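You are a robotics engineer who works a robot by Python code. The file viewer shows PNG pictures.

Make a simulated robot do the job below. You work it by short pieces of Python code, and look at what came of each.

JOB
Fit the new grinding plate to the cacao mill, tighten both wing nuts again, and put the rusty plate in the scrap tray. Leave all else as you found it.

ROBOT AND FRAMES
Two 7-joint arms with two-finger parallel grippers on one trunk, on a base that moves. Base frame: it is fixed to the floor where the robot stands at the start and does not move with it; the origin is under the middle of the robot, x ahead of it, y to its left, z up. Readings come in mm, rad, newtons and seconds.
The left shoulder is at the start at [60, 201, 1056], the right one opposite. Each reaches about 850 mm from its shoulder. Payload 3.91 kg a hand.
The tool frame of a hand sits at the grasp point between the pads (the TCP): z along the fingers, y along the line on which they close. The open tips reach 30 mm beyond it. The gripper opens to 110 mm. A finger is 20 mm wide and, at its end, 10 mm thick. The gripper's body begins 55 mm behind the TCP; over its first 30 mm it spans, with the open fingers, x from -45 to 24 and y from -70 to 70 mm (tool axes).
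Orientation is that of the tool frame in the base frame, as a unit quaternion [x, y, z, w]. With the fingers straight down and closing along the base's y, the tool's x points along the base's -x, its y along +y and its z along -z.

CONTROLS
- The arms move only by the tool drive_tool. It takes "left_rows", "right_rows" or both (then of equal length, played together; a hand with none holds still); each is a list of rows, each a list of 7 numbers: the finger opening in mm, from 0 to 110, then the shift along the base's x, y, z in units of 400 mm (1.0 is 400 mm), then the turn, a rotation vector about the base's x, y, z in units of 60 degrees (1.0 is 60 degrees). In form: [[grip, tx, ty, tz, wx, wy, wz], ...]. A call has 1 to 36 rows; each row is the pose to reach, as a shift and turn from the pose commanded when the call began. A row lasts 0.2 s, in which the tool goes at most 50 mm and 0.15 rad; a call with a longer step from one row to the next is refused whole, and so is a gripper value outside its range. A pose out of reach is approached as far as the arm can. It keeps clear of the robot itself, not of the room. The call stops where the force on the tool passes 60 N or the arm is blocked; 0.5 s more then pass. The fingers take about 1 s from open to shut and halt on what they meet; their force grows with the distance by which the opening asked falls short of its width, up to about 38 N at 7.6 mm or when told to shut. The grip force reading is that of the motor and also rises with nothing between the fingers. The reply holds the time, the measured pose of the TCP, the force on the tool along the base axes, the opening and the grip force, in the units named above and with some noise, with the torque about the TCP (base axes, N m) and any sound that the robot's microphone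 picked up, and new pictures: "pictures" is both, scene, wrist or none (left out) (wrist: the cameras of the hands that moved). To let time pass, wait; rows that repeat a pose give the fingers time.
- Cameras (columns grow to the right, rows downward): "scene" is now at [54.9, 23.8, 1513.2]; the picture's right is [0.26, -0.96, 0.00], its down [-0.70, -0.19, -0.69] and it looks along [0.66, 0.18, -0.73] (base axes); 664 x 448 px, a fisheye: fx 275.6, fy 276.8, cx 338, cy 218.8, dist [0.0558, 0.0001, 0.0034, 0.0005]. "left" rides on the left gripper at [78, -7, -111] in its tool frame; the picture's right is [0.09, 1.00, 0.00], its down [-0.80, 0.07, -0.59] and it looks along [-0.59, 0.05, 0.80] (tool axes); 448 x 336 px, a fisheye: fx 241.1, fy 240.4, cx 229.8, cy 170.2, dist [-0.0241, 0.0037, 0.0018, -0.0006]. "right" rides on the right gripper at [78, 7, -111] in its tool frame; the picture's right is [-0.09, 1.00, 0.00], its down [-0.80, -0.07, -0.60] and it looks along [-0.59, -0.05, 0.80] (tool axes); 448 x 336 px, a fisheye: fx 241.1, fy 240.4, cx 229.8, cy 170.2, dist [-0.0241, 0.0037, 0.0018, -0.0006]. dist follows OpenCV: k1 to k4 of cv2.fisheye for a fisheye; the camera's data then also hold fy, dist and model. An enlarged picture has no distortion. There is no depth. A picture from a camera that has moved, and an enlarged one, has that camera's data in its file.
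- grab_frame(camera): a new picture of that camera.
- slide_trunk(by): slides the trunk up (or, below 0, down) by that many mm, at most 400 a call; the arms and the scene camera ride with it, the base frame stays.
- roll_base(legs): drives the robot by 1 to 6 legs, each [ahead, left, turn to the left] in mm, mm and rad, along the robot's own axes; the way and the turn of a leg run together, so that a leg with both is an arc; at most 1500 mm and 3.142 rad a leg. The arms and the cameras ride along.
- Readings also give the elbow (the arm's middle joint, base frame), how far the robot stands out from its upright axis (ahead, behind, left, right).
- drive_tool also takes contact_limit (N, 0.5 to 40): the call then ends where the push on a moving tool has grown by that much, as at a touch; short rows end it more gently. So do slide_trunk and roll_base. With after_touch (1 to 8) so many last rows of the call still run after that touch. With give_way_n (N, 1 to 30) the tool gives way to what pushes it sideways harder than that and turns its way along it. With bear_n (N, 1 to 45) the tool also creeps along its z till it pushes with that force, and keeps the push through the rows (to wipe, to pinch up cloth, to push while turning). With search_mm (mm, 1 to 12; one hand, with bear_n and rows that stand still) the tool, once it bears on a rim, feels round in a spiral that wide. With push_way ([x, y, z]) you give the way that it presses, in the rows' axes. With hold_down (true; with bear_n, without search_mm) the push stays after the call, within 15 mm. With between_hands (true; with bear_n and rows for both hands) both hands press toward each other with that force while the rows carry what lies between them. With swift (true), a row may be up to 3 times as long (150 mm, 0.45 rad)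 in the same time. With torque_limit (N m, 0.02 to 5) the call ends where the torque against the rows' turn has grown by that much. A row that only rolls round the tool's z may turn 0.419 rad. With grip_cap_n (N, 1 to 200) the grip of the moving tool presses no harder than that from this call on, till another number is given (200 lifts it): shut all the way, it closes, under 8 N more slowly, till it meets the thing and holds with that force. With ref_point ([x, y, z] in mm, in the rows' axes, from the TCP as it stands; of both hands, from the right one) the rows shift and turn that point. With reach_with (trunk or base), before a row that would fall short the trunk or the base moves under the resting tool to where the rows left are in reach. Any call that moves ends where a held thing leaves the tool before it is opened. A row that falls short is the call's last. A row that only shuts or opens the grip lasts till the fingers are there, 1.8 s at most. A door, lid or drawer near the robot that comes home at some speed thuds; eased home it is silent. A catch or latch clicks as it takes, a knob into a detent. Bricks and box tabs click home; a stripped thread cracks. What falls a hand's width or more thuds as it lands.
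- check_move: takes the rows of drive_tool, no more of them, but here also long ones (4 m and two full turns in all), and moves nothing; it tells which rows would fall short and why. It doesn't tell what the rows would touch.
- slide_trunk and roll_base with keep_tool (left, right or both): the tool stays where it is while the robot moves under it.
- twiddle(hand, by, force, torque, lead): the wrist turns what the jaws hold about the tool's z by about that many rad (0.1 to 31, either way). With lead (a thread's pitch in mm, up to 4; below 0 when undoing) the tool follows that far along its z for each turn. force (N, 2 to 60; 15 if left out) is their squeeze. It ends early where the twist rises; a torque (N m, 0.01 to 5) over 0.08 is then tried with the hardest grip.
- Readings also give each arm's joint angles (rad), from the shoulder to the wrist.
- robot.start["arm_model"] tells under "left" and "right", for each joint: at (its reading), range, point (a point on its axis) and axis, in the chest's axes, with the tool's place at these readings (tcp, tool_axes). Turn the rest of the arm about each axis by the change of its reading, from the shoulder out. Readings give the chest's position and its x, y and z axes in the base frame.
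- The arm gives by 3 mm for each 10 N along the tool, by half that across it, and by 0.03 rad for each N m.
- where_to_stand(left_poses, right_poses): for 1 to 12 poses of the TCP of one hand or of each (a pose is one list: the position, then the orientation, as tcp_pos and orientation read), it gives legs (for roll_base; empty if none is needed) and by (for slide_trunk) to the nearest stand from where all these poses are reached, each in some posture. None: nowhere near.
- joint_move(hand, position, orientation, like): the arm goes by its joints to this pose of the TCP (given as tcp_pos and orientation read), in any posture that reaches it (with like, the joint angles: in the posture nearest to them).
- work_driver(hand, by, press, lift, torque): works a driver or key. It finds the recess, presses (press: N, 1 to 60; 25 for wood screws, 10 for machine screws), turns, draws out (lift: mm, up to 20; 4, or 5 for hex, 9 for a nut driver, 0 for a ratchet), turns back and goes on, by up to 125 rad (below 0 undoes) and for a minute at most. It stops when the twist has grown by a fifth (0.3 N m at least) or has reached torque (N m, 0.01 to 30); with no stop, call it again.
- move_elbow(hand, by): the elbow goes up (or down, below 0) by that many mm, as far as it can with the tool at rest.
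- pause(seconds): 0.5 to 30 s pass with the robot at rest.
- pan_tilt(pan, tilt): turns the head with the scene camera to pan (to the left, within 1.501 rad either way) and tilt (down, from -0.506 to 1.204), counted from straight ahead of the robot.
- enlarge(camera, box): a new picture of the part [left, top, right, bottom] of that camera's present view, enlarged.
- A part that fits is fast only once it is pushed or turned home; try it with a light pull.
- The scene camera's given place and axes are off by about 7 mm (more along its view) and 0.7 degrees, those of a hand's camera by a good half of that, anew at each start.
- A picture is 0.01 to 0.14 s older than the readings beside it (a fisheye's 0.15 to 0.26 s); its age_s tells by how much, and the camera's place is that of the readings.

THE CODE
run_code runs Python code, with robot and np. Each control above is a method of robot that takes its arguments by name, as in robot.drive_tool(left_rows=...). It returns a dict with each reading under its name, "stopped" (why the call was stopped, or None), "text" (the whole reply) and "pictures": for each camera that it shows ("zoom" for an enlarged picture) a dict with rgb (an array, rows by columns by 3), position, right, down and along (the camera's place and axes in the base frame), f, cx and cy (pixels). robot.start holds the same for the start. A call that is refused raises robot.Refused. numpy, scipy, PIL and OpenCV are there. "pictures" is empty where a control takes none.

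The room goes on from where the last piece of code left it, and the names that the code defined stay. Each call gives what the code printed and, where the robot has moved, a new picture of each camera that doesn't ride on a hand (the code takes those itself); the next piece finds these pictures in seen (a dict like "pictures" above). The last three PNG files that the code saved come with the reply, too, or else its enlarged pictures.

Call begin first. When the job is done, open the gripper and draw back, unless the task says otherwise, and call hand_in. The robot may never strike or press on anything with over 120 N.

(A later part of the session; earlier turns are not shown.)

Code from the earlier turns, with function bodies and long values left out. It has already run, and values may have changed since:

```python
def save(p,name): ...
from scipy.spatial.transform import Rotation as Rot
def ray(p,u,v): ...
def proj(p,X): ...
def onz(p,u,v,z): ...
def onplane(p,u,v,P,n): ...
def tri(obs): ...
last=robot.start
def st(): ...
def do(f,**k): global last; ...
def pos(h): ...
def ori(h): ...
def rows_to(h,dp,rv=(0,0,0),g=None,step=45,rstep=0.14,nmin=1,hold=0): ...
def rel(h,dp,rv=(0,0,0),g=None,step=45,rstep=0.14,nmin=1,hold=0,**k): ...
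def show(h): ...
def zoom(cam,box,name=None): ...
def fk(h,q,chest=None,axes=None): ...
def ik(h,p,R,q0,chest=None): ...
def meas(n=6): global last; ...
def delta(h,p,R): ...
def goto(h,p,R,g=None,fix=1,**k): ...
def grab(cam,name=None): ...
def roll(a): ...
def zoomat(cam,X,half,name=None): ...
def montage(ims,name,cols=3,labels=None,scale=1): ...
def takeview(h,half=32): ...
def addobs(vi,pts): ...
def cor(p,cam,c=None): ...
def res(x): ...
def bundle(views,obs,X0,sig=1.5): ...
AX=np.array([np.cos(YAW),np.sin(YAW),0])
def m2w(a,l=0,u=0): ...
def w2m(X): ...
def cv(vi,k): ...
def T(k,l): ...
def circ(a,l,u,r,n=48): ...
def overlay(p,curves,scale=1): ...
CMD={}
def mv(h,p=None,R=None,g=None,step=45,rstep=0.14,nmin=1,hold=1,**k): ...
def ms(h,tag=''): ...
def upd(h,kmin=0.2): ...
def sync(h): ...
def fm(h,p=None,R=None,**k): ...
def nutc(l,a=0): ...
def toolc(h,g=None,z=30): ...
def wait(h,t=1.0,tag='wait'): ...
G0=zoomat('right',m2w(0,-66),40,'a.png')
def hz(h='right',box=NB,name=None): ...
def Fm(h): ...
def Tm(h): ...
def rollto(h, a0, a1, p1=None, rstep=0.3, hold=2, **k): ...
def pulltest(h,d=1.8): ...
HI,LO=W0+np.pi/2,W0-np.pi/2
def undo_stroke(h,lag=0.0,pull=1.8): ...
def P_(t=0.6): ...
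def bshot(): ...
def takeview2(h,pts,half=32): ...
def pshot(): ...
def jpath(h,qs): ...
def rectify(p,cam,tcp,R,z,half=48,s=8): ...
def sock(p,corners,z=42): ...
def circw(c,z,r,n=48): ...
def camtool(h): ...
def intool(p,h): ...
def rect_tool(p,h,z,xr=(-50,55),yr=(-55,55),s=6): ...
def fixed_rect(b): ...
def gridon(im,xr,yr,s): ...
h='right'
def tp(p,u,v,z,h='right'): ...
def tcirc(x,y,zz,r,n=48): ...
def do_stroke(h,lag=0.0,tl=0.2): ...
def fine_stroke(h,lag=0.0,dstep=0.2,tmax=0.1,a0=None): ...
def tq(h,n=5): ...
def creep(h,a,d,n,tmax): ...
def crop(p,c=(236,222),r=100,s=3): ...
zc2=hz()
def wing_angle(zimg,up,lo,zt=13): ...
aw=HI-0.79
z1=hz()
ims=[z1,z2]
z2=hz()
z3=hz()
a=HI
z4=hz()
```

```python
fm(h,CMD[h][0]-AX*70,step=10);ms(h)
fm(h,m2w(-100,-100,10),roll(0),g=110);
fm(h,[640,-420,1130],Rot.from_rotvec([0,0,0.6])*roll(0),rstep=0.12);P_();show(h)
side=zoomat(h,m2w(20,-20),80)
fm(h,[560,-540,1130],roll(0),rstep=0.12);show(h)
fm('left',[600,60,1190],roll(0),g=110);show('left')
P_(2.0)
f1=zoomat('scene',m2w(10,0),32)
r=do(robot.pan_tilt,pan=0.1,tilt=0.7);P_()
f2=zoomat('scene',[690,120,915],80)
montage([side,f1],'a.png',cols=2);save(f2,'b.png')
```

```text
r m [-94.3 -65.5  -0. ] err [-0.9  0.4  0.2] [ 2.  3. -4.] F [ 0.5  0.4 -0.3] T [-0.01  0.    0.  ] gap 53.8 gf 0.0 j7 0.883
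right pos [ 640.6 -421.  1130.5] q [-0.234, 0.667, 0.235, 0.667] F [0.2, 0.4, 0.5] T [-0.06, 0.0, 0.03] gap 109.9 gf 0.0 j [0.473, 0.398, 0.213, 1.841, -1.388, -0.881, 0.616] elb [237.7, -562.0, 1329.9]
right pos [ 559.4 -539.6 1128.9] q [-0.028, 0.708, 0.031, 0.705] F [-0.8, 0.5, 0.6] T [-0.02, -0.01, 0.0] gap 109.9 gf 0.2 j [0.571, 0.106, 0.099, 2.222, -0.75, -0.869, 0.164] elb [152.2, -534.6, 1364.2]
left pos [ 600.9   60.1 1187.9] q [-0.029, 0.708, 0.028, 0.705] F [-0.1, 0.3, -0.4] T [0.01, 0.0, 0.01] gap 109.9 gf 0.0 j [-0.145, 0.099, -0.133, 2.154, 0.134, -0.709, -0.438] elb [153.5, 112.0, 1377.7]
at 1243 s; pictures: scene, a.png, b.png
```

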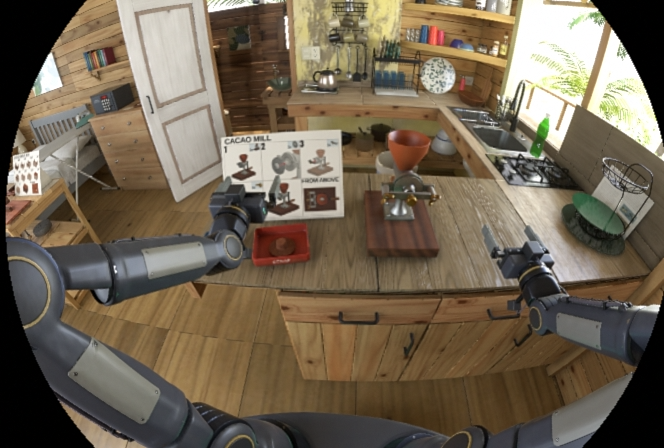

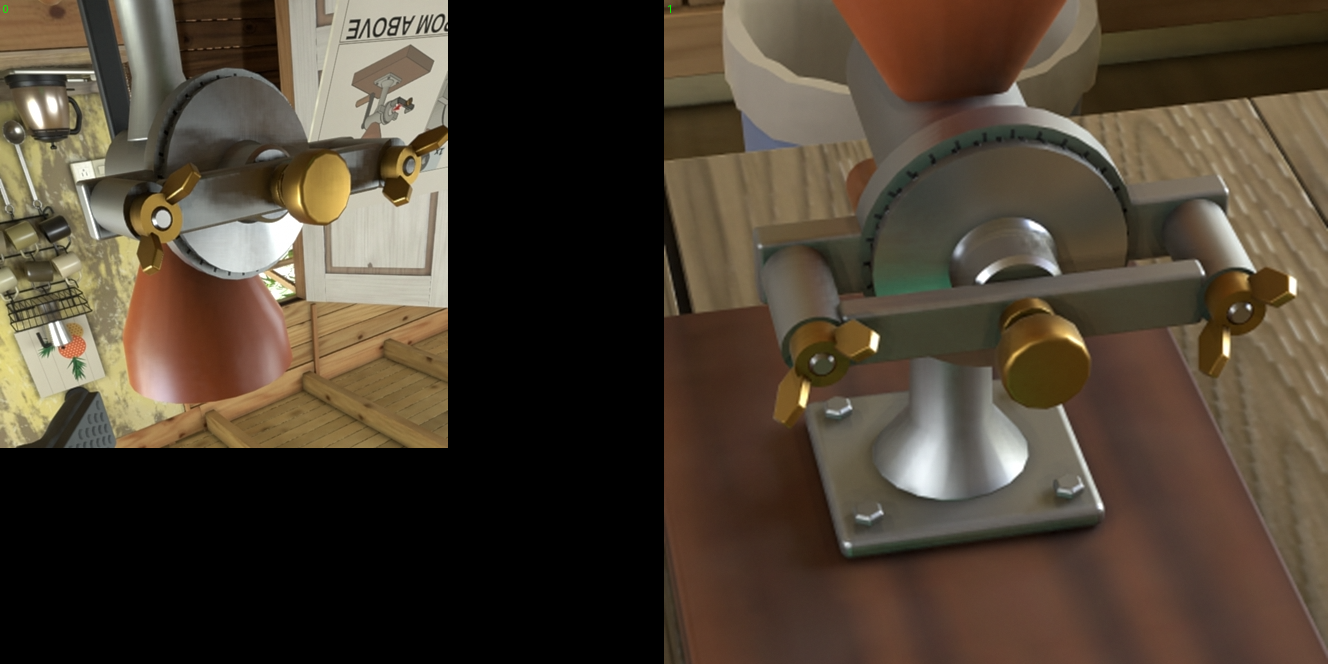

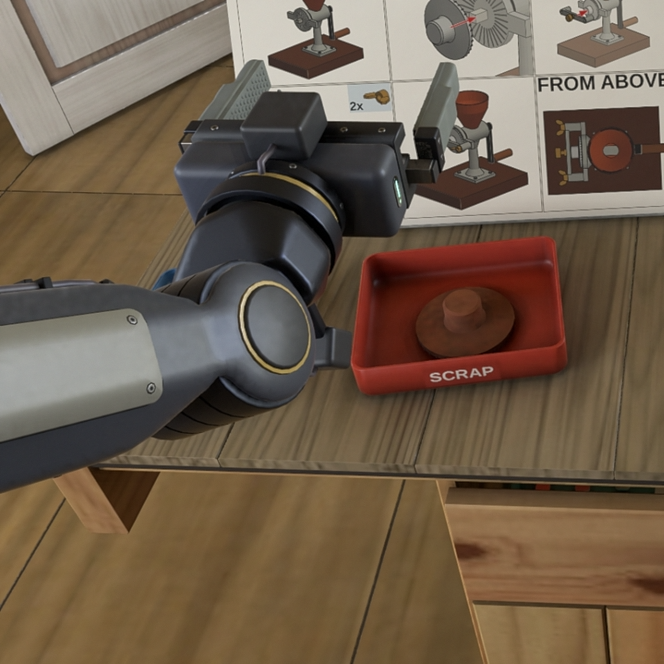

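Request:
hand_in()

```text
Handed in.
```

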